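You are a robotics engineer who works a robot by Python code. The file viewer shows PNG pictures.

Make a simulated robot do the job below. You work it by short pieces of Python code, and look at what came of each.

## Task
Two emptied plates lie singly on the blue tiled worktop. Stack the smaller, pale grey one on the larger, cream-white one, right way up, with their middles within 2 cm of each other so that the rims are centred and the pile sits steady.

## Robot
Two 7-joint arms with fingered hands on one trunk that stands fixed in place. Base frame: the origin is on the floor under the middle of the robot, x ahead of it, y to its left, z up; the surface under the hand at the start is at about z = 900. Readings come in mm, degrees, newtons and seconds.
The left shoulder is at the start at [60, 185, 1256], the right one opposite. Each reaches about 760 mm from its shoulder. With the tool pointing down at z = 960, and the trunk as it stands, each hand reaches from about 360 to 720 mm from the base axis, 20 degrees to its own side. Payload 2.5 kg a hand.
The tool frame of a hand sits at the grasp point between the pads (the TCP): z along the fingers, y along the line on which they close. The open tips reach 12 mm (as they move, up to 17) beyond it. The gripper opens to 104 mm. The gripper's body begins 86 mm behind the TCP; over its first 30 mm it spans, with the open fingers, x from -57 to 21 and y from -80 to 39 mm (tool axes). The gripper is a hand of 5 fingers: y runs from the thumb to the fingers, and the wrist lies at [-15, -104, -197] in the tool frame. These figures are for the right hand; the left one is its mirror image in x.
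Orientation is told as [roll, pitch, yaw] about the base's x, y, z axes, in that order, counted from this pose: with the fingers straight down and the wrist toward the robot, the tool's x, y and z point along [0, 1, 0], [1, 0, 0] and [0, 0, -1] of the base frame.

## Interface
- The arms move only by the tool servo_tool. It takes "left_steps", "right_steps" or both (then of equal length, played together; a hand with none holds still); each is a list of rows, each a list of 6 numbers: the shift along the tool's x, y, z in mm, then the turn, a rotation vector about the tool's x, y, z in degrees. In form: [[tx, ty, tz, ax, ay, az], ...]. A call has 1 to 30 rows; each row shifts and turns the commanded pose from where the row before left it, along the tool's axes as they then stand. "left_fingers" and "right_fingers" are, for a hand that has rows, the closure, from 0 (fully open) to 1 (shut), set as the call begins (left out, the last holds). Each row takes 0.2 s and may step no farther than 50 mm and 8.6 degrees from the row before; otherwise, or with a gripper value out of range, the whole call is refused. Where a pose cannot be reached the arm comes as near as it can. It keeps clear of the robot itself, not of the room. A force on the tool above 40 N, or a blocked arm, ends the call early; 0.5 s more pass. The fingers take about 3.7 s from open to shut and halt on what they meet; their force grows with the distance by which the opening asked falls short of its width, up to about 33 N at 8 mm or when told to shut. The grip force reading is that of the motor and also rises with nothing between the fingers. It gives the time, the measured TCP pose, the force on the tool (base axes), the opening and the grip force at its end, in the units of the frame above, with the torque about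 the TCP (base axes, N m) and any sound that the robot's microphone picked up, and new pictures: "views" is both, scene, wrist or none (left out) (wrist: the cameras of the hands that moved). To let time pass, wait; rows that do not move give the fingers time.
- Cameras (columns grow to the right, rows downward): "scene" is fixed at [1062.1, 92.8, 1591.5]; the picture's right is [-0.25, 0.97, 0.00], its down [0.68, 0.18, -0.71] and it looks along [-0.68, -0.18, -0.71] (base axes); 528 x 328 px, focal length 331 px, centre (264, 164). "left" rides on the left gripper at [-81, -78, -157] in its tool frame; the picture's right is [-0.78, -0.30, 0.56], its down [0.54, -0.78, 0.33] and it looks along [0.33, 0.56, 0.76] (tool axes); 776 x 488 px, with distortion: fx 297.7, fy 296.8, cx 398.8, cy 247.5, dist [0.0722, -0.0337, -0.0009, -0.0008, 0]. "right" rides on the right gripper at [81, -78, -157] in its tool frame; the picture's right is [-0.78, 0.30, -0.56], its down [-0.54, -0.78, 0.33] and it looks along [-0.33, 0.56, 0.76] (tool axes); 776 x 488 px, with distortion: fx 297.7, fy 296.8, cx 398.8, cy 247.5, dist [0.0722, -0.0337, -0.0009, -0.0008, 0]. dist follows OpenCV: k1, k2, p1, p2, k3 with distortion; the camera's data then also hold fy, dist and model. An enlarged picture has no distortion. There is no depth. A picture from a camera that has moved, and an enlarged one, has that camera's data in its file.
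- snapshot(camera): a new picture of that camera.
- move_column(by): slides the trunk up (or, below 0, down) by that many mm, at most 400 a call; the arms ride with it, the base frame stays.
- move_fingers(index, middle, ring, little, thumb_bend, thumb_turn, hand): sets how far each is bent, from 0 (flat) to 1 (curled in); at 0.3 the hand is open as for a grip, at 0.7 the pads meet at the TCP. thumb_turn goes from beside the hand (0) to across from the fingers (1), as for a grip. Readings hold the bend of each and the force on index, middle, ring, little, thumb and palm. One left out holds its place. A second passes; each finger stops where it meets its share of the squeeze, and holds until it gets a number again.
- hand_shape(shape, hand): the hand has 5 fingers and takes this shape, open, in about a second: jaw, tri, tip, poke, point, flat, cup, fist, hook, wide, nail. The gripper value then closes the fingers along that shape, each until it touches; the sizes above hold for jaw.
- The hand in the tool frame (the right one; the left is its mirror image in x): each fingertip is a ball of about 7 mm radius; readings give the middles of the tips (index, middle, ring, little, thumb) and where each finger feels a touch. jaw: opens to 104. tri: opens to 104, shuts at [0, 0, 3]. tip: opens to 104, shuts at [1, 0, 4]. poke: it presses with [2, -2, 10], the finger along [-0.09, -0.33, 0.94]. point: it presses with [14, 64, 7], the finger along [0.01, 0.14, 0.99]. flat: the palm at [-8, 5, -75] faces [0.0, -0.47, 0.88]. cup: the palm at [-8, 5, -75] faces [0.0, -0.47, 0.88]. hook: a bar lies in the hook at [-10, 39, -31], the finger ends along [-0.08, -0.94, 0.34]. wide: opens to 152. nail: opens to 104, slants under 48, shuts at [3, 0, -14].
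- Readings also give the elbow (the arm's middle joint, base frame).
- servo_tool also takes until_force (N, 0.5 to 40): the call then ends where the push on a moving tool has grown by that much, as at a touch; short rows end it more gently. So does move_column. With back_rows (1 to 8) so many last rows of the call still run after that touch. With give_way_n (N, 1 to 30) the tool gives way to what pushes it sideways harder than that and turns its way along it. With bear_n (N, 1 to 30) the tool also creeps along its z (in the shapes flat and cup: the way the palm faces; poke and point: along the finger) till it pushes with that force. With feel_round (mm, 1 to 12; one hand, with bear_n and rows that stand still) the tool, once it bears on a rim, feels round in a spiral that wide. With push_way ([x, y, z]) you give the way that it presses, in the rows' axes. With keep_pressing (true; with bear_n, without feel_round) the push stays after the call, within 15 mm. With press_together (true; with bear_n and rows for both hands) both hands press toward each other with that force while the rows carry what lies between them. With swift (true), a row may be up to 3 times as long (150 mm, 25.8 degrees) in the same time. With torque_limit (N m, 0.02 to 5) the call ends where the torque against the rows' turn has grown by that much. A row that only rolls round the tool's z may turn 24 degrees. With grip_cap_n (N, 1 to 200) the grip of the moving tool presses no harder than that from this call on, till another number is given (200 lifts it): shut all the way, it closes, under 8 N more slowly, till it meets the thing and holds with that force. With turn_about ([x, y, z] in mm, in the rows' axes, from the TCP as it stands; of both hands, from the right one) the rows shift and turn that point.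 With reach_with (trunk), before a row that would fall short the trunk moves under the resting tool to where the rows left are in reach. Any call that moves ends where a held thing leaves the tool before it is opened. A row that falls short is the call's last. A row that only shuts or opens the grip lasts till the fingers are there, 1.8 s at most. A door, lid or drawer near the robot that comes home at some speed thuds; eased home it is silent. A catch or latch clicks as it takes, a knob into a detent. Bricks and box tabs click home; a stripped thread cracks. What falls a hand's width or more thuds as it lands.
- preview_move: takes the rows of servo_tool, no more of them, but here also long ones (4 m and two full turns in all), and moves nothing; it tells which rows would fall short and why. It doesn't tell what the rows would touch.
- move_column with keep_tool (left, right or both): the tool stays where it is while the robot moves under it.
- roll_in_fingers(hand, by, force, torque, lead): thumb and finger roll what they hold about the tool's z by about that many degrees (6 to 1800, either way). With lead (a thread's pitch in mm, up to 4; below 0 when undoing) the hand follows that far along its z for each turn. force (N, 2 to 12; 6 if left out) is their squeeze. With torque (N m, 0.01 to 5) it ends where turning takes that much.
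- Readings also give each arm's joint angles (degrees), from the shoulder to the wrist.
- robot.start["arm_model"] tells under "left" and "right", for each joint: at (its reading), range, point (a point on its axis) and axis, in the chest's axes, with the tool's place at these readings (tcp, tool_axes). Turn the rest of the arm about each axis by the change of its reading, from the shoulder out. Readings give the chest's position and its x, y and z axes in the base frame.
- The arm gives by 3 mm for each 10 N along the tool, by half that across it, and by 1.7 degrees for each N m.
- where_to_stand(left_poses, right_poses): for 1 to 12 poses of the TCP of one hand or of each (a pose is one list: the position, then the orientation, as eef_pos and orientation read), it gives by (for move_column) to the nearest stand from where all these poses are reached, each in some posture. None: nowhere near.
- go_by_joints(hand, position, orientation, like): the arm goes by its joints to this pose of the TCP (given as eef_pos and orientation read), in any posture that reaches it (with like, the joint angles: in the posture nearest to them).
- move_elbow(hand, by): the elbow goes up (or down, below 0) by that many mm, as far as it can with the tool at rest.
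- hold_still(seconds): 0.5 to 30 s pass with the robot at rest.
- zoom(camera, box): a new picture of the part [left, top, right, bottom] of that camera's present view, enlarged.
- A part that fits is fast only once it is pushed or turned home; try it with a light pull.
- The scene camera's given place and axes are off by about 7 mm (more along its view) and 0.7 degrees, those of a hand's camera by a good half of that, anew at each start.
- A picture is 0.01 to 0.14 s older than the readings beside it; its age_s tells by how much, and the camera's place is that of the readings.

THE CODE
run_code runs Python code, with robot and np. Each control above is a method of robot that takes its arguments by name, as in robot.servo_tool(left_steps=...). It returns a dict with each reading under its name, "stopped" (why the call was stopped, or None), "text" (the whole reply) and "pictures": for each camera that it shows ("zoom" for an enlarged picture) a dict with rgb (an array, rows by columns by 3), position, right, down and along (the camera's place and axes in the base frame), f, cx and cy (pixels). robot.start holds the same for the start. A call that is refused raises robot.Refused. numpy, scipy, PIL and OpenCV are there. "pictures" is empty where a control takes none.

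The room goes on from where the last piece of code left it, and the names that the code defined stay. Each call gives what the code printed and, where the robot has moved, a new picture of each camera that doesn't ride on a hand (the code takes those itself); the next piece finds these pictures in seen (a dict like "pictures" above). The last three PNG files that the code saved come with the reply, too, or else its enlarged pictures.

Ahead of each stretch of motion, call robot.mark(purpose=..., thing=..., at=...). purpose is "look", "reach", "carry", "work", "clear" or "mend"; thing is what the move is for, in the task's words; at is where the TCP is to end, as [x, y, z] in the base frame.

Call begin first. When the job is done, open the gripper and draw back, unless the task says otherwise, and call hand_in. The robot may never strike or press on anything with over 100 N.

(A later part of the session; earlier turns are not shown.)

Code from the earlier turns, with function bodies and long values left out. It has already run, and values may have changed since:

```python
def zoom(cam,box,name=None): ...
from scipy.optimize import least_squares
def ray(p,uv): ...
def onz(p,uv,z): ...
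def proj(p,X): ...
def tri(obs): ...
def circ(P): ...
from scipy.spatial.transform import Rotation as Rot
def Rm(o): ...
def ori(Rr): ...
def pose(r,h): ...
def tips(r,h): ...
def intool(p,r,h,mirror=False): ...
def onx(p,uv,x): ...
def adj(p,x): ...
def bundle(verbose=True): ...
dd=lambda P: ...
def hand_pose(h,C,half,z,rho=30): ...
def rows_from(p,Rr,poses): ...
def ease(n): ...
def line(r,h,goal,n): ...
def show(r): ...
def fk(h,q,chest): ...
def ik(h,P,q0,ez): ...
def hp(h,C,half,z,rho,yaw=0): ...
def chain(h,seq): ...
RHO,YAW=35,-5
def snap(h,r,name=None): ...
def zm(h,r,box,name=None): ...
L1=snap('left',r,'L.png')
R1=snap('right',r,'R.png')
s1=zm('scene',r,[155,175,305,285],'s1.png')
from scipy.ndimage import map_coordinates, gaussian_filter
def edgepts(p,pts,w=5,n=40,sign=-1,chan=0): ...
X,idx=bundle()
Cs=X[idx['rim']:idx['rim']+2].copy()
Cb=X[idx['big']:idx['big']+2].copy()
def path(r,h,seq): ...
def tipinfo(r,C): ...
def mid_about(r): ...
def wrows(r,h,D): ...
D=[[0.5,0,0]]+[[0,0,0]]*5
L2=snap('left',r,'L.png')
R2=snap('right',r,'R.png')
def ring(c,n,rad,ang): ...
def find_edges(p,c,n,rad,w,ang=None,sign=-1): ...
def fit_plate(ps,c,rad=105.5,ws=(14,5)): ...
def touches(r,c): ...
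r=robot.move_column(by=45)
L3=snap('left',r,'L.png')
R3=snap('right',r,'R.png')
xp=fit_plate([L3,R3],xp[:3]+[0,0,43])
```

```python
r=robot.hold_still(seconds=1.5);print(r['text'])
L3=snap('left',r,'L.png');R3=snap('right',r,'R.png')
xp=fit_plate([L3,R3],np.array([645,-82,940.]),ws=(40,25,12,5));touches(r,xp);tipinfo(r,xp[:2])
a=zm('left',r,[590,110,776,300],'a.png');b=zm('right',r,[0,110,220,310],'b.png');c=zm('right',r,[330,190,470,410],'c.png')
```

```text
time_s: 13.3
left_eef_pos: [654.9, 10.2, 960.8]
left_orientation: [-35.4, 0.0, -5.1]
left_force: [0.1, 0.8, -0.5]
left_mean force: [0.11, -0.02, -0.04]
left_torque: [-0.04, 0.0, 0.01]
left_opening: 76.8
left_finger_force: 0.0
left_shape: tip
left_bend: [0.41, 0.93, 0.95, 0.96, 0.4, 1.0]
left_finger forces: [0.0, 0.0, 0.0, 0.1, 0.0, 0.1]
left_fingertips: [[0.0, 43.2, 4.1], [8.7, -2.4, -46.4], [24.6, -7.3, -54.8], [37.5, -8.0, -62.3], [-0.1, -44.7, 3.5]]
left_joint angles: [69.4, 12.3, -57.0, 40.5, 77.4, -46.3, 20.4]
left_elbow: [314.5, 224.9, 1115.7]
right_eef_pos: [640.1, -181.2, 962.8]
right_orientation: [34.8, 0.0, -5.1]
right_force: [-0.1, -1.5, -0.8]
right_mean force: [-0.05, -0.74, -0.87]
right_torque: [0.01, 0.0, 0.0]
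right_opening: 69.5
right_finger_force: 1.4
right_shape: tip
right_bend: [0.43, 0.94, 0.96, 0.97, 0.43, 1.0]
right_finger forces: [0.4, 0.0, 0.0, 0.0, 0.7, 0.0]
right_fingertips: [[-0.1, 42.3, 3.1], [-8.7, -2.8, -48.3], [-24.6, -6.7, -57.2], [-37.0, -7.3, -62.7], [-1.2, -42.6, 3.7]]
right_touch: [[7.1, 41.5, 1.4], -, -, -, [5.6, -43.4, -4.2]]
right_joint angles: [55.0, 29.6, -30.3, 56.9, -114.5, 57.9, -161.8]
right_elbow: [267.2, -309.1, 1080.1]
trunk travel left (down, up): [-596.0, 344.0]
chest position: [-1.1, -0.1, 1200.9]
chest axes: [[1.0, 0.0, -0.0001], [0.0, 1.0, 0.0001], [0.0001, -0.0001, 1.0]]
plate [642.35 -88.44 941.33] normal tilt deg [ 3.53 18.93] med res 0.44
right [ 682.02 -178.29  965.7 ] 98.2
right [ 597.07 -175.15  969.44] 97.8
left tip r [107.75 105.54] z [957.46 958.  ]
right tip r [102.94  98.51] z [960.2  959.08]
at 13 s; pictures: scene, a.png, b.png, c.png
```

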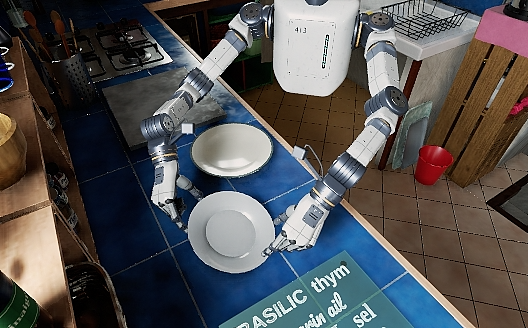

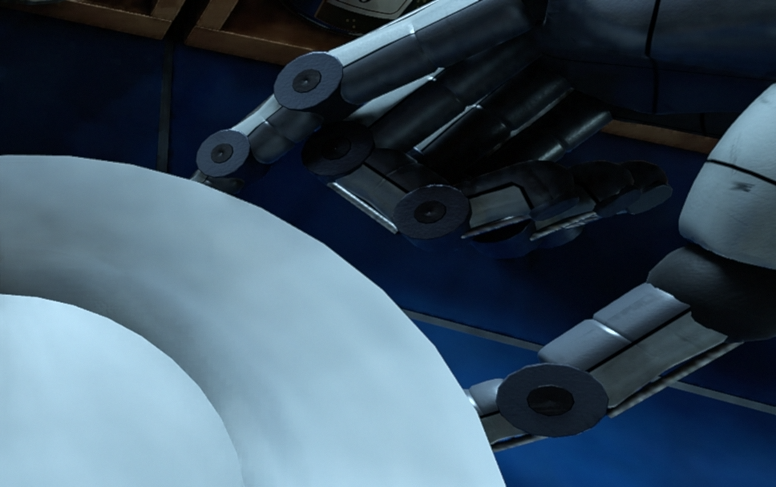

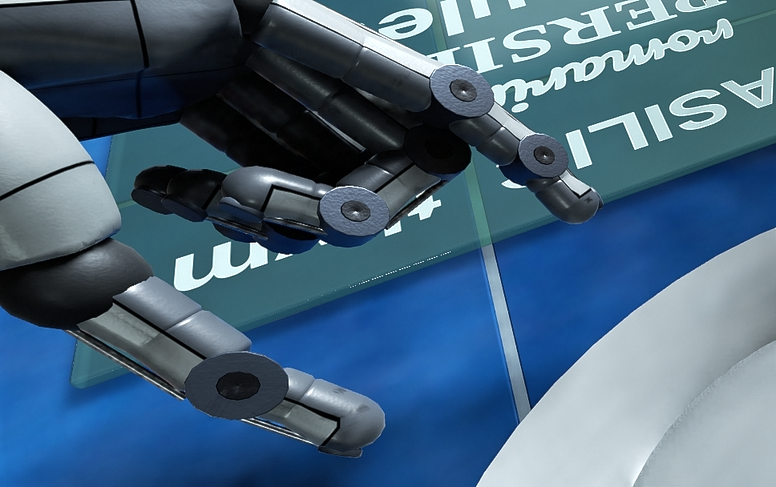

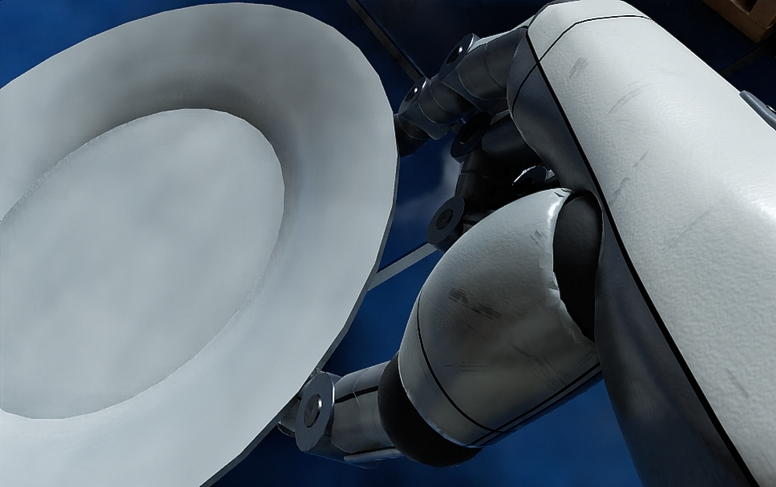

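```python
Cg=np.array([644.,-87.])
def wpath(r,h,pts,o):
    return rows_from(*pose(r,h),[(np.array(p,float),Rm(o)) for p in pts])
OL,OR=[-RHO,0,YAW],[RHO,0,YAW]
pl,pr=pose(r,'left')[0],pose(r,'right')[0]
gl,gr=np.array(hp('left',Cg,114,914,RHO,YAW)[:3]),np.array(hp('right',Cg,103,914,RHO,YAW)[:3])
s=ease(9)
PL=[np.r_[(pl+(gl-pl)*min(1,1.6*u))[:2],(pl+(gl-pl)*u)[2]] for u in s]
PR=[pr+(gr-pr)*u for u in s]
ls,rs_=wpath(r,'left',PL,OL),wpath(r,'right',PR,OR)
pv=robot.preview_move(left_steps=ls,right_steps=rs_)['text'];print(pv)
if pv.startswith('every row'):
    robot.mark(purpose='mend',thing='smaller, pale grey plate',at=[float(v) for v in gr])
    r=robot.servo_tool(left_steps=ls,right_steps=rs_,until_force=8);print(r['text'])
    L3=snap('left',r,'L.png');R3=snap('right',r,'R.png')
    xp=fit_plate([L3,R3],np.array([*Cg,922.]),ws=(25,12,5));touches(r,xp);tipinfo(r,xp[:2])
```

```text
every row is in reach
left fingertips at the last pose, as now bent (base frame): [[697.0, 20.0, 911.0], [654.0, 60.0, 947.0], [652.0, 78.0, 945.0], [652.0, 92.0, 943.0], [610.0, 28.0, 911.0]]
right fingertips at the last pose, as now bent (base frame): [[676.0, -191.0, 911.0], [628.0, -224.0, 948.0], [623.0, -242.0, 946.0], [620.0, -255.0, 944.0], [591.0, -185.0, 911.0]]
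time_s: 16.1
left_eef_pos: [653.9, 26.9, 914.5]
left_orientation: [-34.9, -0.2, -4.9]
left_force: [-1.0, -0.4, -1.1]
left_torque: [-0.01, 0.01, -0.02]
left_opening: 76.8
left_finger_force: 0.0
left_shape: tip
left_bend: [0.41, 0.93, 0.95, 0.96, 0.4, 1.0]
left_finger forces: [0.1, 0.1, 0.0, 0.1, 0.1, 0.0]
left_fingertips: [[-0.4, 43.9, 3.2], [8.7, -2.4, -46.4], [24.6, -7.3, -54.8], [37.5, -8.0, -62.3], [-0.1, -44.7, 3.5]]
left_joint angles: [65.4, 10.6, -54.1, 33.4, 80.3, -42.7, 9.9]
left_elbow: [307.6, 217.8, 1101.2]
right_eef_pos: [634.1, -189.8, 914.1]
right_orientation: [34.9, 0.0, -5.2]
right_force: [0.9, 0.3, -1.3]
right_torque: [-0.02, -0.02, 0.0]
right_opening: 70.3
right_finger_force: 0.0
right_shape: tip
right_bend: [0.42, 0.93, 0.96, 0.97, 0.43, 1.0]
right_finger forces: [0.1, 0.0, 0.0, 0.0, 0.6, 0.0]
right_fingertips: [[0.7, 42.8, 4.5], [-9.3, -3.8, -47.7], [-24.7, -7.1, -56.6], [-35.6, -7.8, -62.0], [-1.2, -42.6, 3.7]]
right_touch: [-, -, -, -, [6.6, -41.6, -1.8]]
right_joint angles: [51.1, 28.7, -30.1, 52.1, -111.6, 52.4, -168.6]
right_elbow: [262.2, -307.4, 1061.9]
left joints allow a turn about the tool's z of: [0.0, -40.0]
right joints allow a turn about the tool's z of: [70.0, 0.0]
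trunk travel left (down, up): [-596.0, 344.0]
chest position: [-1.2, -0.0, 1200.9]
chest axes: [[1.0, 0.0, 0.0], [0.0, 1.0, 0.0], [0.0, 0.0, 1.0]]
plate [639.88 -92.01 921.92] normal tilt deg [0.19 0.59] med res 0.49
right [ 593.07 -181.66  919.35] 101.1
left tip r [126.83 124.49] z [912.26 911.53]
right tip r [105.3  104.53] z [910.81 910.38]
at 16 s; pictures: scene, L.png, R.png
```

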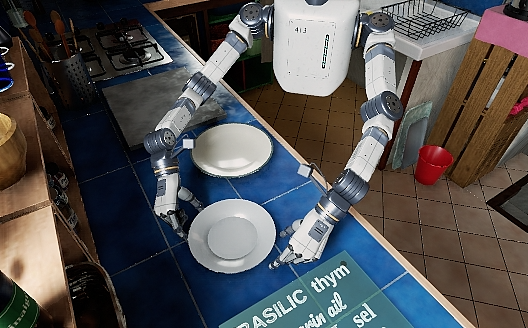

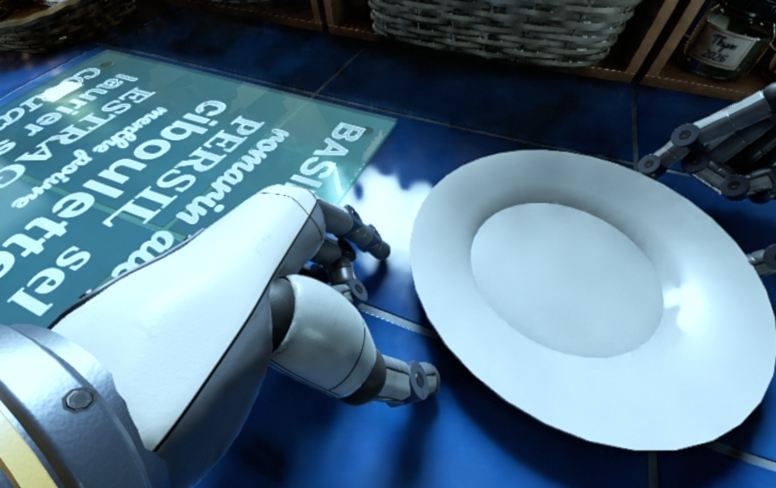

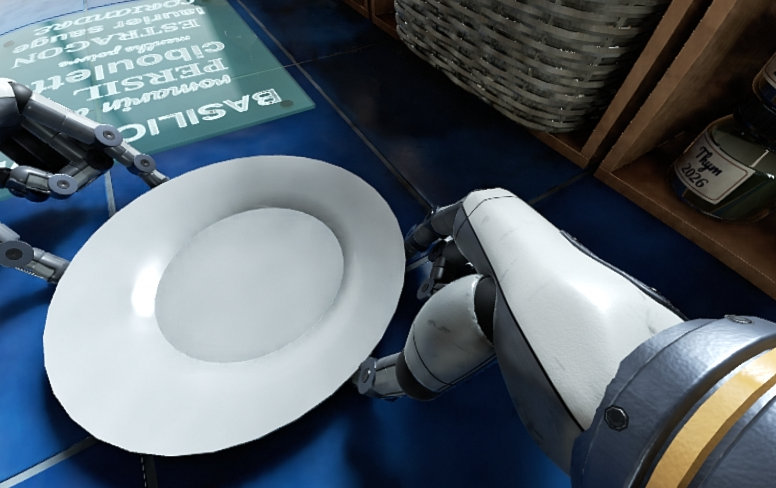

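```python
r=robot.move_fingers(hand='left',index=0.42,middle=0.93,ring=0.95,little=0.96,thumb_bend=0.42,thumb_turn=1.0);print(r['text'])
L3=snap('left',r,'L.png');R3=snap('right',r,'R.png');s3=zm('scene',r,[155,175,305,285],'s1.png')
for ps in ([L3],[R3],[s3],[L3,R3],[L3,R3,s3]): xp=fit_plate(ps,np.array([642,-89,922.]),ws=(12,4))
fit_plate([s1],np.array([*Cs,922.]),ws=(6,3))
for p in (L3,R3,s3):
    print(circ(onz(adj(p,X),find_edges(p,xp[:3],[xp[3],xp[4],1],105.5,5),922.3)))
```

```text
time_s: 17.1
left_eef_pos: [653.9, 26.8, 914.7]
left_orientation: [-34.9, -0.2, -5.0]
left_force: [-0.2, 0.0, -0.3]
left_mean force: [-0.35, 0.07, -0.21]
left_torque: [-0.02, -0.02, -0.02]
left_opening: 73.4
left_finger_force: 0.1
left_shape: fingers
left_bend: [0.42, 0.93, 0.95, 0.96, 0.4, 0.99]
left_finger forces: [0.0, 0.1, 0.1, 0.0, 0.0, 0.0]
left_fingertips: [[-5.4, 43.1, 3.7], [9.1, -12.6, -45.3], [23.8, -14.0, -54.0], [34.9, -12.8, -61.0], [-0.1, -44.7, 3.5]]
left_joint angles: [65.5, 10.6, -54.1, 33.4, 80.3, -42.7, 9.9]
left_elbow: [307.6, 217.8, 1101.2]
right_eef_pos: [634.1, -190.1, 914.0]
right_orientation: [34.7, -0.1, -5.0]
right_force: [0.0, -0.9, -0.8]
right_mean force: [-0.06, -0.3, -0.91]
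right_torque: [-0.03, -0.05, 0.01]
right_opening: 72.0
right_finger_force: 0.0
right_shape: tip
right_bend: [0.42, 0.93, 0.95, 0.96, 0.42, 1.0]
right_finger forces: [0.1, 0.1, 0.0, 0.0, 0.7, 0.1]
right_fingertips: [[0.7, 42.8, 4.5], [-9.4, -3.0, -46.3], [-25.6, -7.5, -54.2], [-35.6, -7.8, -62.0], [0.0, -45.6, 2.6]]
right_touch: [-, -, -, -, [6.7, -42.2, -2.0]]
right_joint angles: [51.1, 28.7, -30.1, 52.1, -111.6, 52.4, -168.6]
right_elbow: [262.2, -307.4, 1061.9]
trunk travel left (down, up): [-596.0, 344.0]
chest position: [-1.1, -0.1, 1200.9]
chest axes: [[1.0, 0.0, -0.0001], [0.0, 1.0, 0.0001], [0.0001, -0.0001, 1.0]]
plate [638.39 -92.09 923.03] normal tilt deg [-0.09 -0.3 ] med res 0.07
plate [639.57 -90.36 919.59] normal tilt deg [-0.29 -0.21] med res 0.09
plate [639.3  -92.18 919.72] normal tilt deg [0.51 0.18] med res 0.19
plate [639.64 -91.66 921.86] normal tilt deg [0.2  0.56] med res 0.52
plate [640.03 -91.67 921.63] normal tilt deg [0.13 0.51] med res 0.45
plate [645.84 -87.36 920.32] normal tilt deg [0.4  0.15] med res 0.15
(array([639.32, -91.84]), np.float64(106.05695620840801), np.float64(1.111492368738173))
(array([638.53, -92.1 ]), np.float64(104.06681444273686), np.float64(0.24918755984869081))
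(array([640.75, -91.57]), np.float64(105.39119526864008), np.float64(0.38688102058862933))
at 17 s; pictures: scene, L.png, R.png, s1.png
```

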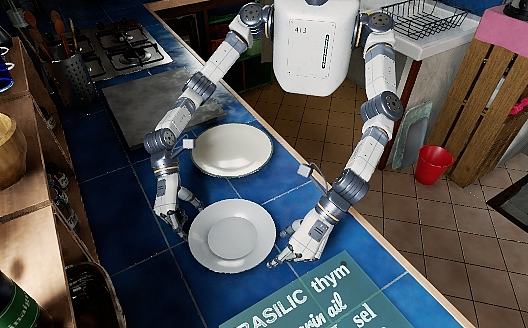

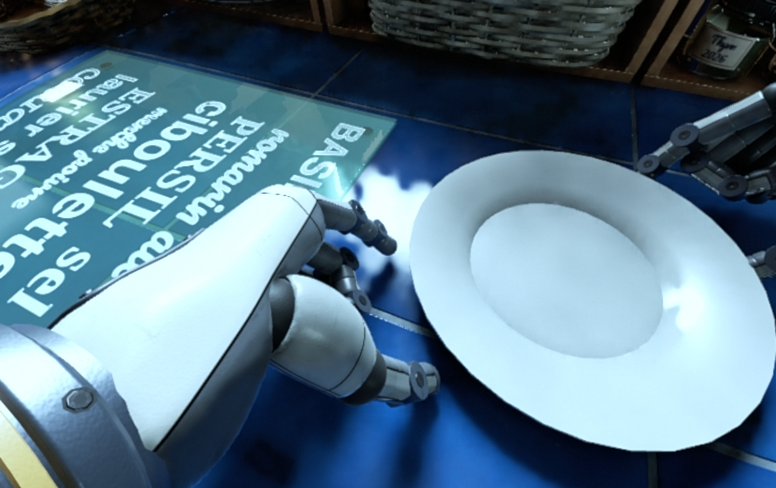

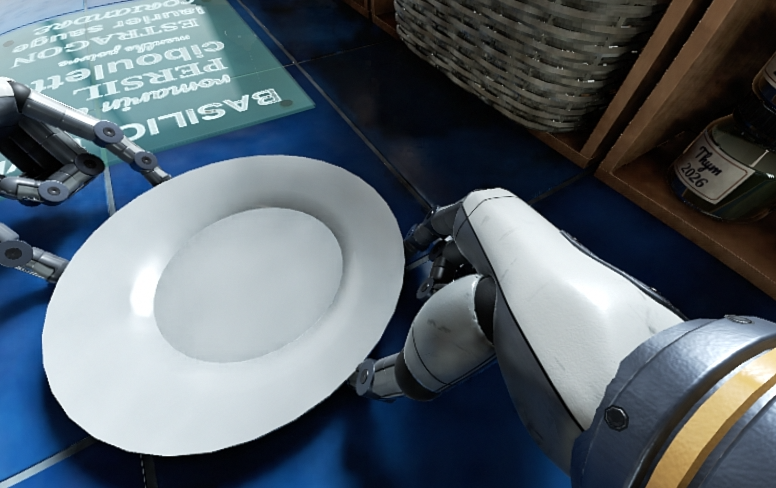

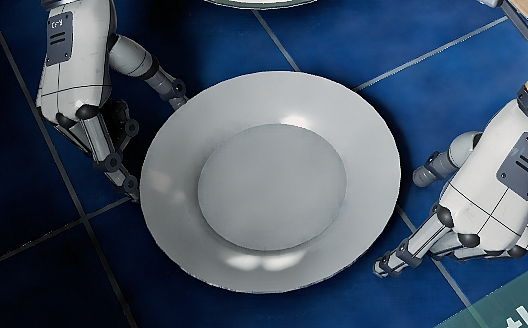

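```python
Cg=np.array([640.,-91.5])
RH={'left':Rm(OL)@Rot.from_euler('z',-3.5,degrees=True).as_matrix(),'right':Rm(OR)@Rot.from_euler('z',3.5,degrees=True).as_matrix()}
g={h:hp(h,Cg,102,912,RHO,YAW)[:3]+[float(v) for v in ori(RH[h])] for h in RH}
ls,rs_=line(r,'left',g['left'],4),line(r,'right',g['right'],4)
pv=robot.preview_move(left_steps=ls,right_steps=rs_)['text'];print(pv)
if pv.startswith('every row'):
    robot.mark(purpose='mend',thing='smaller, pale grey plate',at=g['right'][:3])
    r=robot.servo_tool(left_steps=ls,right_steps=rs_,until_force=6)
    r=robot.move_fingers(hand='right',index=0.42,middle=0.93,ring=0.95,little=0.96,thumb_bend=0.41,thumb_turn=1.0);show(r);tipinfo(r,Cg)
    D=[[0,0,0.3]]*7+[[0,0,0]]*3
    r=robot.servo_tool(left_steps=wrows(r,'left',D),right_steps=wrows(r,'right',D),bear_n=6,press_together=True,turn_about=mid_about(r));print(r['text'])
    L3=snap('left',r,'L.png');R3=snap('right',r,'R.png')
    xp=fit_plate([L3,R3],np.array([*Cg,923.]),ws=(20,12,5));touches(r,xp);tipinfo(r,xp[:2])
```

```text
every row is in reach
left fingertips at the last pose, as now bent (base frame): [[692.0, 1.0, 910.0], [639.0, 43.0, 943.0], [638.0, 60.0, 942.0], [640.0, 73.0, 941.0], [604.0, 10.0, 910.0]]
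right fingertips at the last pose, as now bent (base frame): [[674.0, -196.0, 907.0], [625.0, -227.0, 945.0], [618.0, -244.0, 942.0], [615.0, -256.0, 942.0], [587.0, -185.0, 911.0]]
t 19.7 stopped None chest [-1.2, 0.1, 1200.9]
left {'eef_pos': [648.8, 9.9, 910.0], 'orientation': [-34.9, 2.1, -2.0], 'force': [-0.2, 0.4, -0.2], 'torque': [0.0, 0.01, 0.03], 'opening': 73.5, 'finger forces': [0.2, 0.0, 0.0, 0.0, 0.1, 0.0], 'bend': [0.42, 0.93, 0.95, 0.96, 0.4, 1.0], 'fingertips': [[-5.8, 43.8, 3.5], [9.1, -12.6, -45.3], [23.8, -14.0, -54.0], [34.9, -12.8, -61.0], [-0.1, -44.7, 3.5]], 'joint angles': [65.0, 10.5, -57.2, 37.7, 74.9, -42.2, 21.7], 'elbow': [308.6, 215.6, 1098.4]}
right {'eef_pos': [630.6, -192.0, 910.9], 'orientation': [35.5, 1.9, -7.9], 'force': [-1.0, 0.3, 0.7], 'torque': [-0.01, 0.01, -0.02], 'opening': 74.2, 'finger forces': [0.0, 0.0, 0.0, 0.0, 0.0, 0.0], 'bend': [0.42, 0.93, 0.95, 0.96, 0.41, 0.99], 'fingertips': [[4.8, 42.8, 3.6], [-9.2, -12.4, -45.7], [-23.2, -13.3, -54.3], [-34.3, -12.4, -61.5], [-0.1, -45.8, 3.2]], 'joint angles': [50.0, 29.8, -30.5, 54.7, -113.5, 52.7, -162.6], 'elbow': [254.7, -311.0, 1059.8]}
left tip r [106.81 107.12] z [908.84 908.83]
right tip r [105.97 107.35] z [909.34 909.76]
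time_s: 21.8
left_eef_pos: [648.3, 6.2, 911.4]
left_orientation: [-34.8, 2.1, -1.8]
left_force: [0.4, 5.7, -0.4]
left_mean force: [0.25, 6.3, -0.12]
left_torque: [-0.05, -0.03, 0.02]
left_opening: 74.1
left_finger_force: 2.6
left_shape: fingers
left_bend: [0.42, 0.93, 0.95, 0.96, 0.41, 1.0]
left_finger forces: [2.5, 0.0, 0.1, 0.0, 2.7, 0.0]
left_fingertips: [[-5.3, 43.0, 5.4], [9.1, -12.6, -45.3], [23.8, -14.0, -54.0], [34.9, -12.8, -61.0], [0.1, -45.7, 3.3]]
left_touch: [[-12.1, 42.5, -4.0], -, -, -, [-5.8, -45.5, -2.9]]
left_joint angles: [65.0, 10.3, -57.5, 38.3, 73.8, -42.2, 23.2]
left_elbow: [308.6, 215.6, 1098.4]
right_eef_pos: [631.8, -189.8, 912.8]
right_orientation: [35.4, 2.0, -8.2]
right_force: [0.4, -5.9, 0.7]
right_mean force: [-0.16, -6.27, 0.09]
right_torque: [0.02, -0.02, -0.02]
right_opening: 74.7
right_finger_force: 2.5
right_shape: fingers
right_bend: [0.42, 0.93, 0.95, 0.96, 0.42, 0.99]
right_finger forces: [3.2, 0.1, 0.1, 0.0, 2.6, 0.0]
right_fingertips: [[6.6, 43.6, 4.1], [-9.2, -12.4, -45.7], [-23.2, -13.3, -54.3], [-34.3, -12.4, -61.5], [0.7, -47.1, 2.3]]
right_touch: [[12.0, 43.3, -3.5], -, -, -, [7.2, -45.0, -3.6]]
right_joint angles: [50.1, 29.6, -31.0, 55.2, -114.3, 52.6, -161.4]
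right_elbow: [253.7, -307.0, 1059.0]
left joints allow a turn about the tool's z of: [10.0, -40.0]
right joints allow a turn about the tool's z of: [70.0, 0.0]
trunk travel left (down, up): [-596.0, 344.0]
chest position: [-0.9, -0.1, 1200.9]
chest axes: [[1.0, 0.0, -0.0003], [0.0, 1.0, 0.0001], [0.0003, -0.0001, 1.0]]
plate [639.93 -91.41 924.34] normal tilt deg [0.72 0.25] med res 0.56
left [690.88  -2.8  920.03] 102.2
left [602.96   4.52 918.75] 102.8
right [ 676.08 -188.35  921.09] 103.5
right [ 588.07 -179.68  921.47] 102.4
left tip r [102.45 104.2 ] z [908.42 910.31]
right tip r [103.44 105.03] z [911.76 912.98]
at 22 s; pictures: scene, L.png, R.png
```

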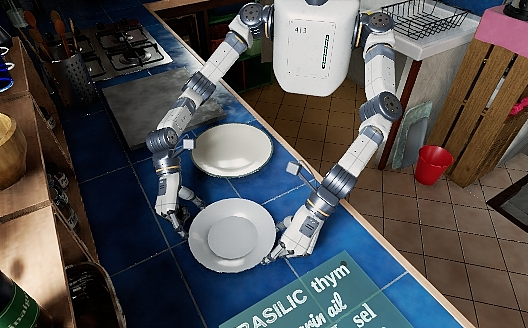

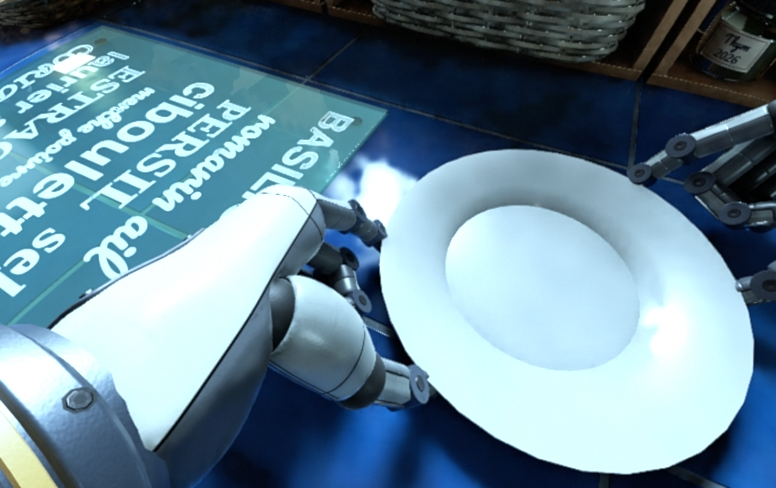

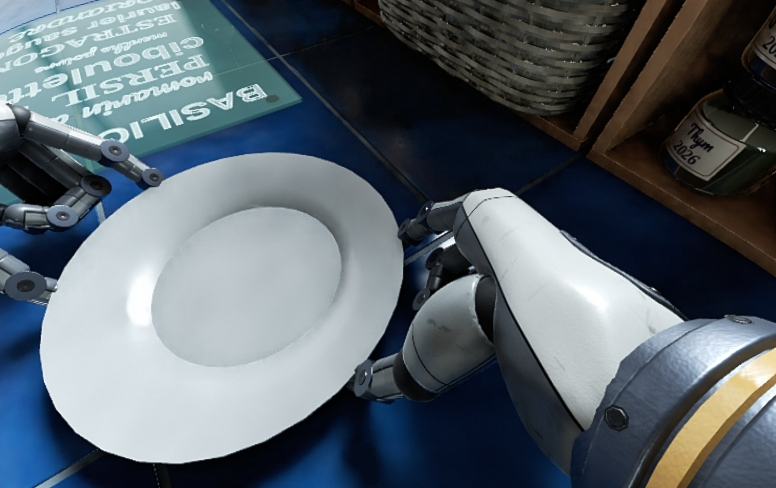

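```python
robot.mark(purpose='carry',thing='smaller, pale grey plate',at=hp('right',Cb,98,928,RHO,YAW)[:3])
D=np.diff(np.r_[0,ease(8)])[:,None]*np.array([0,0,44.])
r=robot.servo_tool(left_steps=wrows(r,'left',D),right_steps=wrows(r,'right',D),bear_n=7,press_together=True,turn_about=mid_about(r));print(r['text'])
L3=snap('left',r,'L.png');R3=snap('right',r,'R.png')
xp=fit_plate([L3,R3],xp[:3]+[0,0,44],ws=(20,12,5));touches(r,xp);tipinfo(r,xp[:2])
```

```text
time_s: 23.9
left_eef_pos: [649.4, 7.4, 954.7]
left_orientation: [-34.9, 2.1, -1.8]
left_force: [0.8, 7.2, -2.4]
left_torque: [-0.04, 0.01, -0.01]
left_opening: 74.2
left_finger_force: 3.4
left_shape: fingers
left_bend: [0.42, 0.93, 0.95, 0.96, 0.41, 1.0]
left_finger forces: [3.3, 0.0, 0.1, 0.0, 3.4, 0.0]
left_fingertips: [[-5.3, 43.0, 5.4], [9.1, -12.6, -45.3], [23.8, -14.0, -54.0], [34.9, -12.8, -61.0], [0.1, -45.7, 3.3]]
left_touch: [[-11.5, 42.5, -5.8], -, -, -, [-5.6, -45.2, -4.7]]
left_joint angles: [68.1, 13.2, -57.7, 45.3, 71.1, -47.4, 30.3]
left_elbow: [311.7, 229.1, 1112.1]
right_eef_pos: [631.3, -189.5, 956.2]
right_orientation: [35.3, 2.0, -8.3]
right_force: [-0.1, -7.7, -1.4]
right_torque: [0.05, -0.02, -0.07]
right_opening: 74.9
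right_finger_force: 3.3
right_shape: fingers
right_bend: [0.42, 0.93, 0.95, 0.96, 0.42, 0.99]
right_finger forces: [3.9, 0.0, 0.0, 0.0, 3.3, 0.0]
right_fingertips: [[6.6, 43.6, 4.1], [-9.2, -12.4, -45.7], [-23.2, -13.3, -54.3], [-34.3, -12.4, -61.5], [0.3, -45.7, 3.1]]
right_touch: [[12.7, 43.3, -3.6], -, -, -, [6.3, -44.4, -4.0]]
right_joint angles: [53.3, 32.0, -31.7, 60.5, -115.3, 57.6, -155.6]
right_elbow: [259.6, -318.8, 1074.4]
left joints allow a turn about the tool's z of: [20.0, -40.0]
right joints allow a turn about the tool's z of: [70.0, -10.0]
trunk travel left (down, up): [-596.0, 344.0]
chest position: [-0.9, -0.1, 1200.9]
chest axes: [[1.0, 0.0, -0.0004], [0.0, 1.0, 0.0001], [0.0004, -0.0001, 1.0]]
plate [640.23 -92.   968.15] normal tilt deg [0.37 0.59] med res 0.46
left [692.07  -0.06 964.47] 105.5
left [604.45   6.91 963.41] 105.2
right [ 675.67 -187.6   964.96] 102.0
right [ 588.04 -180.33  964.65] 102.6
left tip r [104.39 105.59] z [951.73 953.61]
right tip r [102.41 103.95] z [955.15 955.44]
at 24 s; pictures: scene, L.png, R.png
```

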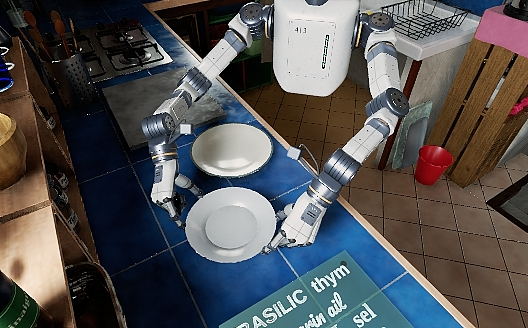

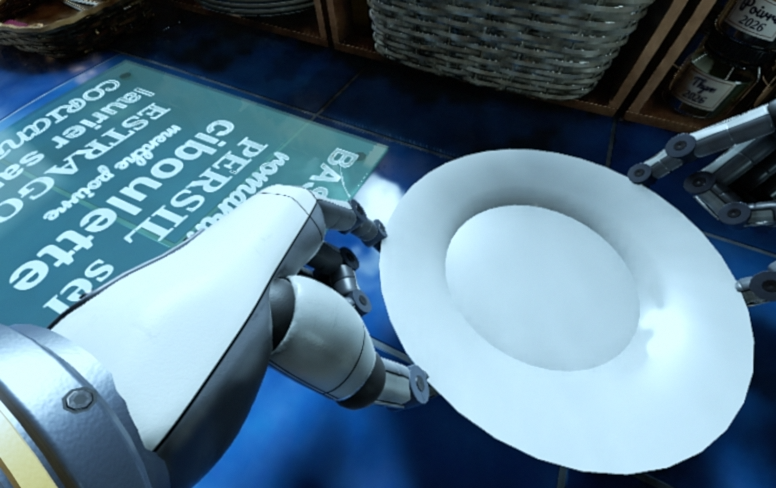

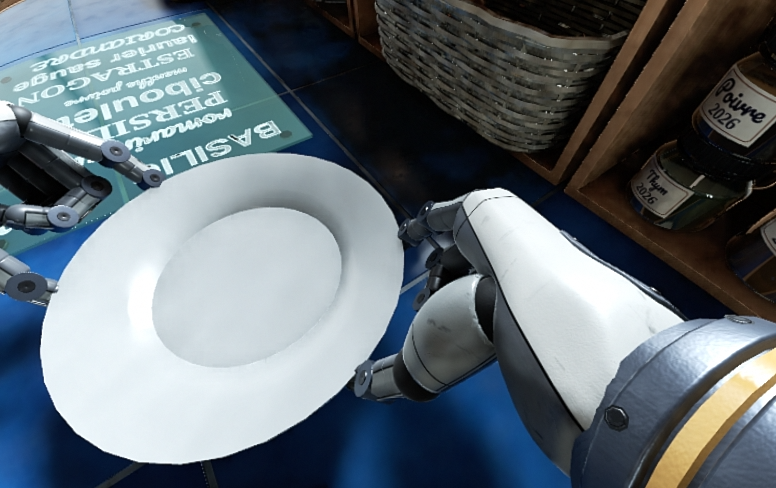

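```python
ch=np.array(r['chest position'])
dl=np.r_[Cb-xp[:2],0]
def sim(h,q,d,n=60):
    q=np.array(q,float);p0,R0_,_=fk(h,q,ch)
    for i in range(1,n+1):
        for _ in range(2):
            a,b,e=fk(h,q,ch);J=np.zeros((6,7))
            for j in range(7):
                q2=q.copy();q2[j]+=.01;a2,b2,_=fk(h,q2,ch);J[:,j]=np.r_[a2-a,Rot.from_matrix(b2@b.T).as_rotvec(degrees=True)]/.01
            q+=np.linalg.pinv(J)@np.r_[p0+d*i/n-a,Rot.from_matrix(R0_@b.T).as_rotvec(degrees=True)]
        if i%20==0: print(h,q,fk(h,q,ch)[2])
for h in('left','right'): sim(h,r[h+'_joint angles'],dl+[0,0,-35])
D=np.diff(np.r_[0,ease(24)])[:,None]*dl
print(dl,robot.preview_move(left_steps=wrows(r,'left',D),right_steps=wrows(r,'right',D))['text'])
```

```text
left [ 57.37  26.48 -62.43  85.61  50.92 -51.58  63.18] [ 274.3   289.45 1074.13]
left [ 47.85  29.67 -64.71 109.99  32.91 -60.94  82.69] [ 245.41  302.88 1043.8 ]
left [ 38.36  26.36 -71.1  126.31  14.9  -73.57  95.01] [ 219.56  287.83 1008.62]
right [  30.58   50.72  -24.08   91.53 -111.22   55.55 -145.16] [ 164.99 -388.89 1057.6 ]
right [  -6.26   72.77   -5.65  111.08 -100.32   38.17 -142.5 ] [  69.97 -442.36 1117.35]
right [ -50.13   55.2    38.27  122.22  -93.65   44.64 -161.48] [ -41.27 -413.84 1096.57]
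[-296.41  -95.61    0.  ] every row is in reach
left fingertips at the last pose, as now bent (base frame): [[394.0, -100.0, 956.0], [341.0, -58.0, 990.0], [340.0, -40.0, 988.0], [342.0, -27.0, 988.0], [305.0, -91.0, 957.0]]
right fingertips at the last pose, as now bent (base frame): [[380.0, -281.0, 957.0], [319.0, -314.0, 991.0], [316.0, -331.0, 989.0], [315.0, -344.0, 988.0], [290.0, -274.0, 957.0]]
at 24 s; pictures: scene
```

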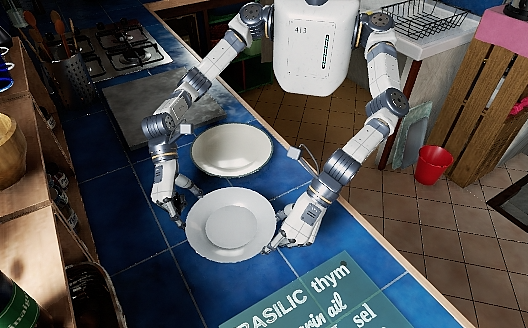

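```python
r=robot.servo_tool(left_steps=wrows(r,'left',D),right_steps=wrows(r,'right',D),bear_n=7,press_together=True,turn_about=mid_about(r));print(r['text'])
L4=snap('left',r,'L.png');R4=snap('right',r,'R.png');s4=zm('scene',r,[165,85,305,190],'s1.png')
xp=fit_plate([L4,R4],xp[:3]+dl,ws=(8,4));touches(r,xp);tipinfo(r,xp[:2])
```

```text
time_s: 29.2
left_eef_pos: [352.7, -89.8, 956.2]
left_orientation: [-34.5, 1.9, -1.8]
left_force: [1.1, 8.1, -1.4]
left_torque: [-0.06, 0.04, 0.06]
left_opening: 73.7
left_finger_force: 4.1
left_shape: fingers
left_bend: [0.42, 0.93, 0.95, 0.96, 0.44, 1.0]
left_finger forces: [4.5, 0.0, 0.1, 0.0, 3.1, 0.1]
left_fingertips: [[-6.9, 43.7, 1.8], [9.1, -12.6, -45.3], [23.8, -14.0, -54.0], [34.9, -12.8, -61.0], [-1.1, -43.4, 2.2]]
left_touch: [[-11.8, 45.8, -8.3], -, -, -, [-5.5, -43.7, -6.0]]
left_joint angles: [42.1, 24.3, -67.7, 129.7, 19.9, -80.6, 94.4]
left_elbow: [234.8, 278.8, 1017.4]
right_eef_pos: [337.4, -284.5, 957.7]
right_orientation: [35.1, 1.7, -8.0]
right_force: [-1.3, -7.9, -1.1]
right_torque: [0.03, -0.06, -0.07]
right_opening: 75.6
right_finger_force: 4.2
right_shape: fingers
right_bend: [0.42, 0.93, 0.95, 0.96, 0.37, 0.98]
right_finger forces: [4.3, 0.1, 0.1, 0.1, 3.8, 0.0]
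right_fingertips: [[6.8, 43.6, 5.1], [-9.2, -12.4, -45.7], [-23.2, -13.3, -54.3], [-34.3, -12.4, -61.5], [1.4, -47.8, 4.5]]
right_touch: [[11.6, 42.9, -3.6], -, -, -, [7.3, -47.3, -3.1]]
right_joint angles: [-47.0, 53.9, 44.4, 125.5, -93.4, 53.3, -157.5]
right_elbow: [-39.6, -410.9, 1087.5]
left joints allow a turn about the tool's z of: [270.0, -80.0]
right joints allow a turn about the tool's z of: [340.0, 0.0]
trunk travel left (down, up): [-596.0, 344.0]
chest position: [-1.0, -0.1, 1200.9]
chest axes: [[1.0, 0.0, -0.0002], [0.0, 1.0, 0.0001], [0.0002, -0.0001, 1.0]]
plate [ 345.14 -186.58  968.79] normal tilt deg [-0.09  0.12] med res 0.37
left [398.74 -96.27 968.2 ] 105.0
left [309.28 -89.57 965.7 ] 103.4
right [ 381.18 -283.16  966.04] 103.1
right [ 291.36 -273.8   965.83] 102.5
left tip r [102.36 102.49] z [957.17 956.45]
right tip r [102.33 103.2 ] z [956.14 956.24]
at 29 s; pictures: scene, L.png, R.png, s1.png
```

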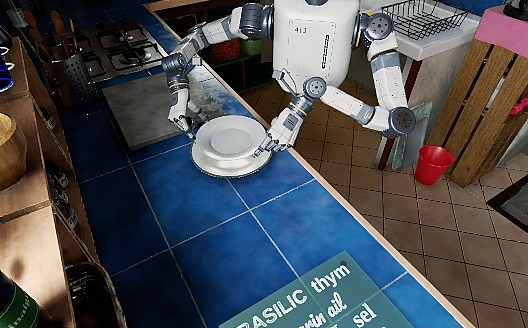

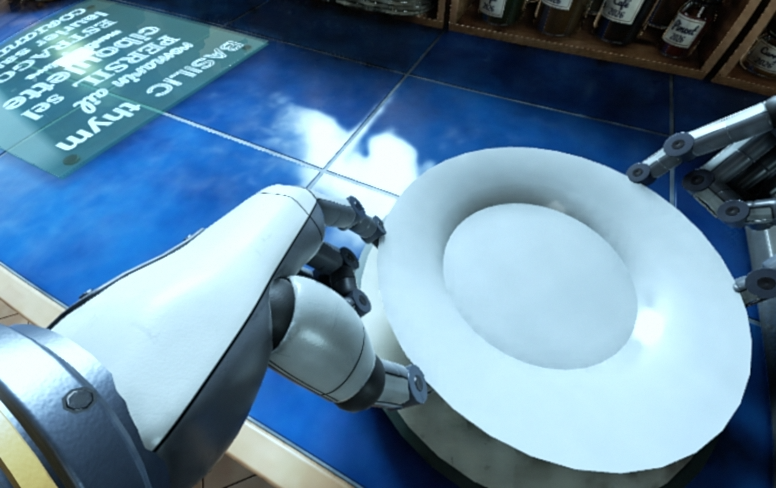

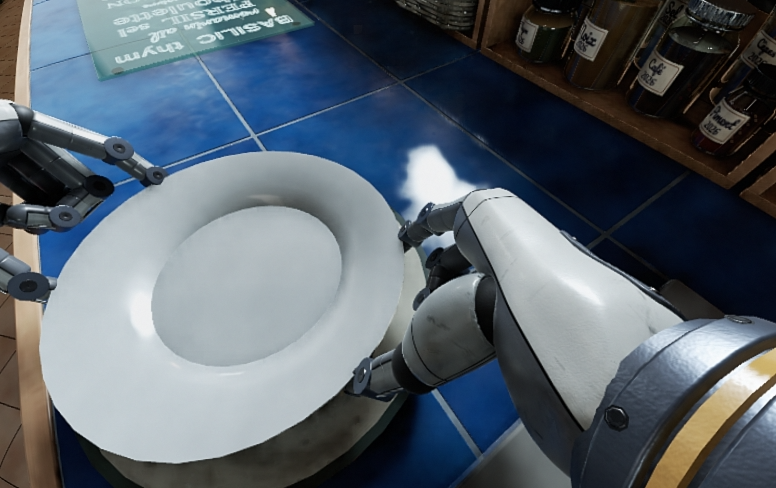

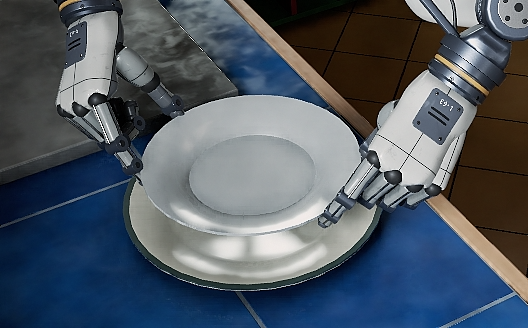

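```python
eL=[(386,412),(397,432),(420,457),(445,478),(703,470),(718,447)]
eR=[(75,432),(84,455),(100,477),(345,470),(375,441),(400,410)]
eS=[(123,212),(130,243),(160,270),(200,285),(245,290),(295,283),(340,264),(372,236)]
P=np.vstack([onz(adj(p,X),e,922.2) for p,e in((L4,eL),(R4,eR),(s4,eS))])
print(circ(P),np.linalg.norm(P[:,:2]-Cb,axis=1))
dz=np.array([2,4,5,5,5,4,3,2]+[1.2]*11)
D=np.c_[np.zeros((len(dz),2)),-dz];D[:5,:2]=(Cb-xp[:2])/5
print(dz.sum(),robot.preview_move(left_steps=wrows(r,'left',D),right_steps=wrows(r,'right',D))['text'])
```

```text
(array([ 344.18, -187.68]), np.float64(129.58944700708028), np.float64(0.8458827521762349)) [127.79 129.37 129.25 129.15 130.09 130.66 128.27 129.22 129.55 129.74 128.91 128.78 127.94 131.07 130.54 129.66 129.82 129.73 130.12 130.9 ]
43.20000000000001 every row is in reach
left fingertips at the last pose, as now bent (base frame): [[393.0, -103.0, 914.0], [339.0, -61.0, 946.0], [338.0, -43.0, 945.0], [340.0, -30.0, 945.0], [305.0, -94.0, 914.0]]
right fingertips at the last pose, as now bent (base frame): [[378.0, -279.0, 913.0], [318.0, -313.0, 947.0], [314.0, -330.0, 945.0], [313.0, -343.0, 945.0], [287.0, -272.0, 914.0]]
at 29 s; pictures: scene
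```

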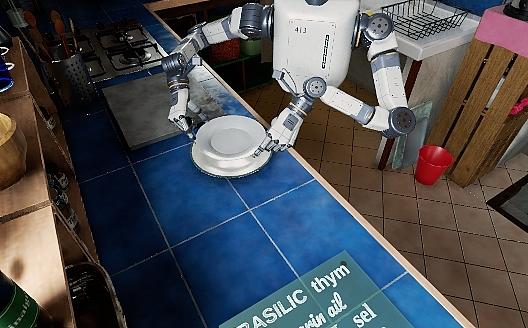

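```python
robot.mark(purpose='carry',thing='smaller, pale grey plate',at=hp('right',Cb,98,923,RHO,YAW)[:3])
z_before=r['right_eef_pos'][2]
r=robot.servo_tool(left_steps=wrows(r,'left',D),right_steps=wrows(r,'right',D),bear_n=7,press_together=True,turn_about=mid_about(r),until_force=2.5);print(r['text'])
L5=snap('left',r,'L.png');R5=snap('right',r,'R.png');s5=zm('scene',r,[165,85,305,190],'s1.png')
xp=fit_plate([L5,R5],np.r_[Cb,xp[2]+r['right_eef_pos'][2]-z_before],ws=(5,3));touches(r,xp);tipinfo(r,Cb)
```

```text
time_s: 31.9
left_eef_pos: [351.1, -91.1, 925.5]
left_orientation: [-35.0, 1.8, -2.0]
left_force: [0.0, -1.4, 3.4]
left_torque: [-0.01, 0.18, 0.07]
left_opening: 72.5
left_finger_force: 4.0
left_shape: fingers
left_bend: [0.42, 0.93, 0.95, 0.96, 0.41, 0.99]
left_finger forces: [2.0, 0.0, 0.1, 0.1, 5.8, 0.0]
left_fingertips: [[-5.0, 43.2, 4.0], [9.1, -12.6, -45.3], [23.8, -14.0, -54.0], [34.9, -12.8, -61.0], [-2.4, -43.9, 3.7]]
left_touch: [[-5.5, 44.8, 3.1], -, -, -, [0.9, -47.5, 7.7]]
left_joint angles: [37.8, 25.7, -70.0, 127.2, 14.9, -74.7, 94.2]
left_elbow: [218.0, 285.0, 1005.3]
right_eef_pos: [334.1, -284.9, 927.2]
right_orientation: [35.3, 1.8, -7.9]
right_force: [1.4, -0.4, 0.4]
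right_torque: [0.02, 0.08, -0.04]
right_opening: 67.0
right_finger_force: 2.2
right_shape: fingers
right_bend: [0.41, 0.93, 0.95, 0.96, 0.5, 1.0]
right_finger forces: [0.9, 0.1, 0.0, 0.1, 3.9, 0.1]
right_fingertips: [[5.9, 45.1, 2.4], [-9.2, -12.4, -45.7], [-23.2, -13.3, -54.3], [-34.3, -12.4, -61.5], [-0.8, -35.6, 0.3]]
right_touch: [[11.6, 44.8, -4.3], -, -, -, [-3.5, -37.8, 4.0]]
right_joint angles: [-46.4, 52.4, 38.7, 122.4, -94.3, 49.6, -162.2]
right_elbow: [-44.3, -407.4, 1085.5]
left joints allow a turn about the tool's z of: [290.0, -90.0]
right joints allow a turn about the tool's z of: [190.0, 0.0]
trunk travel left (down, up): [-596.0, 344.0]
chest position: [-1.3, -0.2, 1201.0]
chest axes: [[1.0, 0.0, 0.0001], [0.0, 1.0, 0.0002], [-0.0001, -0.0002, 1.0]]
stopped in row 11 (right hand): the force on the tool changed by as much as was asked; the commanded pose now lies on the row's line, as far along as the tool got
plate [ 344.66 -188.94  939.95] normal tilt deg [0.71 0.48] med res 0.21
left [395.65 -98.94 924.71] 103.4
left [303.31 -93.11 920.17] 104.4
right [ 379.73 -284.18  936.  ] 101.5
right [ 296.44 -280.22  923.1 ] 103.2
left tip r [101.84 100.88] z [923.73 925.23]
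right tip r [103.74 103.23] z [927.23 927.61]
at 32 s; pictures: scene, L.png, R.png, s1.png
```

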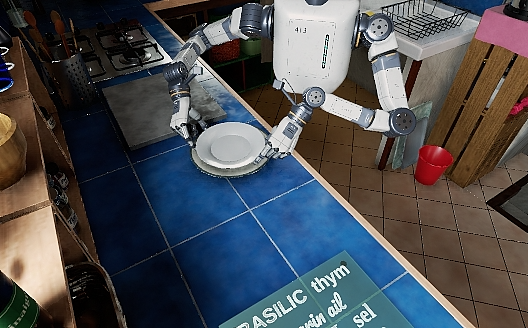

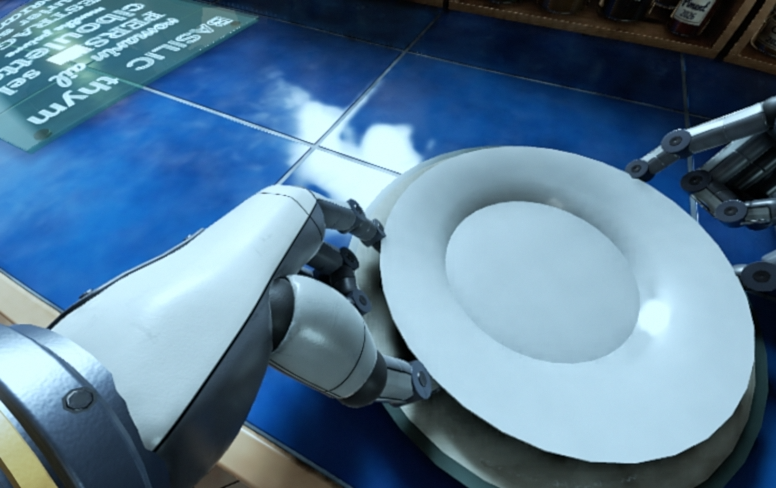

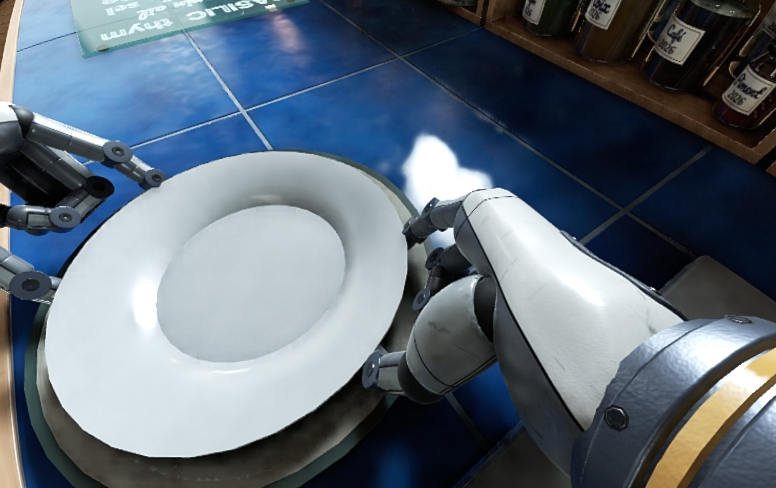

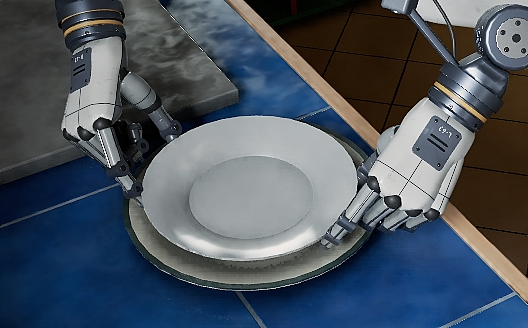

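```python
ax=np.array([np.sin(np.radians(5)),np.cos(np.radians(5)),0])
out=np.array([0.8,1,1,1,1,1,1,1,1.2,1.5,2,2.5,2]);up=np.array([0.7,0.4,.3,.3,.25,.25,.25,.25,.3,.5,.8,1.2,1.2])
DL=out[:,None]*ax+up[:,None]*[0,0,1];DR=-out[:,None]*ax+up[:,None]*[0,0,1]
robot.mark(purpose='clear',thing='smaller, pale grey plate',at=[float(v) for v in pose(r,'right')[0]+DR.sum(0)])
r=robot.servo_tool(left_steps=wrows(r,'left',DL),right_steps=wrows(r,'right',DR));print(r['text'])
L6=snap('left',r,'L.png');R6=snap('right',r,'R.png');s6=zm('scene',r,[165,85,305,190],'s1.png')
tipinfo(r,Cb)
```

```text
time_s: 32.9
left_eef_pos: [350.4, -86.8, 926.1]
left_orientation: [-34.7, 2.3, -1.7]
left_force: [1.9, 3.0, -0.5]
left_torque: [-0.02, 0.04, 0.09]
left_opening: 74.6
left_finger_force: 1.4
left_shape: fingers
left_bend: [0.4, 0.93, 0.95, 0.96, 0.44, 1.0]
left_finger forces: [1.8, 0.1, 0.0, 0.0, 1.3, 0.0]
left_fingertips: [[-10.2, 46.3, 2.9], [9.1, -12.6, -45.3], [23.8, -14.0, -54.0], [34.9, -12.8, -61.0], [-1.3, -43.2, 2.0]]
left_touch: [[-16.5, 46.8, -9.5], -, -, -, [-4.6, -44.0, 5.3]]
left_joint angles: [37.9, 26.2, -69.7, 127.5, 15.4, -75.1, 94.1]
left_elbow: [219.1, 286.8, 1007.9]
right_eef_pos: [333.7, -287.4, 929.0]
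right_orientation: [35.2, 2.1, -7.7]
right_force: [-0.7, -2.2, 0.3]
right_torque: [-0.01, 0.12, -0.01]
right_opening: 74.9
right_finger_force: 3.2
right_shape: fingers
right_bend: [0.4, 0.93, 0.95, 0.96, 0.46, 0.99]
right_finger forces: [1.4, 0.1, 0.0, 0.1, 4.4, 0.1]
right_fingertips: [[6.2, 47.3, 2.0], [-9.2, -12.4, -45.7], [-23.2, -13.3, -54.3], [-34.3, -12.4, -61.5], [-1.5, -41.8, 1.9]]
right_touch: [[11.0, 46.5, -4.6], -, -, -, [-0.8, -43.5, 7.9]]
right_joint angles: [-46.7, 52.4, 39.5, 122.3, -93.8, 50.3, -162.5]
right_elbow: [-43.2, -406.2, 1083.3]
left joints allow a turn about the tool's z of: [290.0, -90.0]
right joints allow a turn about the tool's z of: [190.0, 0.0]
trunk travel left (down, up): [-596.0, 344.0]
chest position: [-1.1, 0.2, 1200.8]
chest axes: [[1.0, 0.0, -0.0001], [0.0, 1.0, -0.0002], [0.0001, 0.0002, 1.0]]
stopped in row 3 (left hand): the held thing left the tool; the commanded pose is now the measured one
left tip r [103.76 106.39] z [927.66 926.93]
right tip r [106.83 107.52] z [929.21 928.12]
at 33 s; pictures: scene, L.png, R.png, s1.png
```

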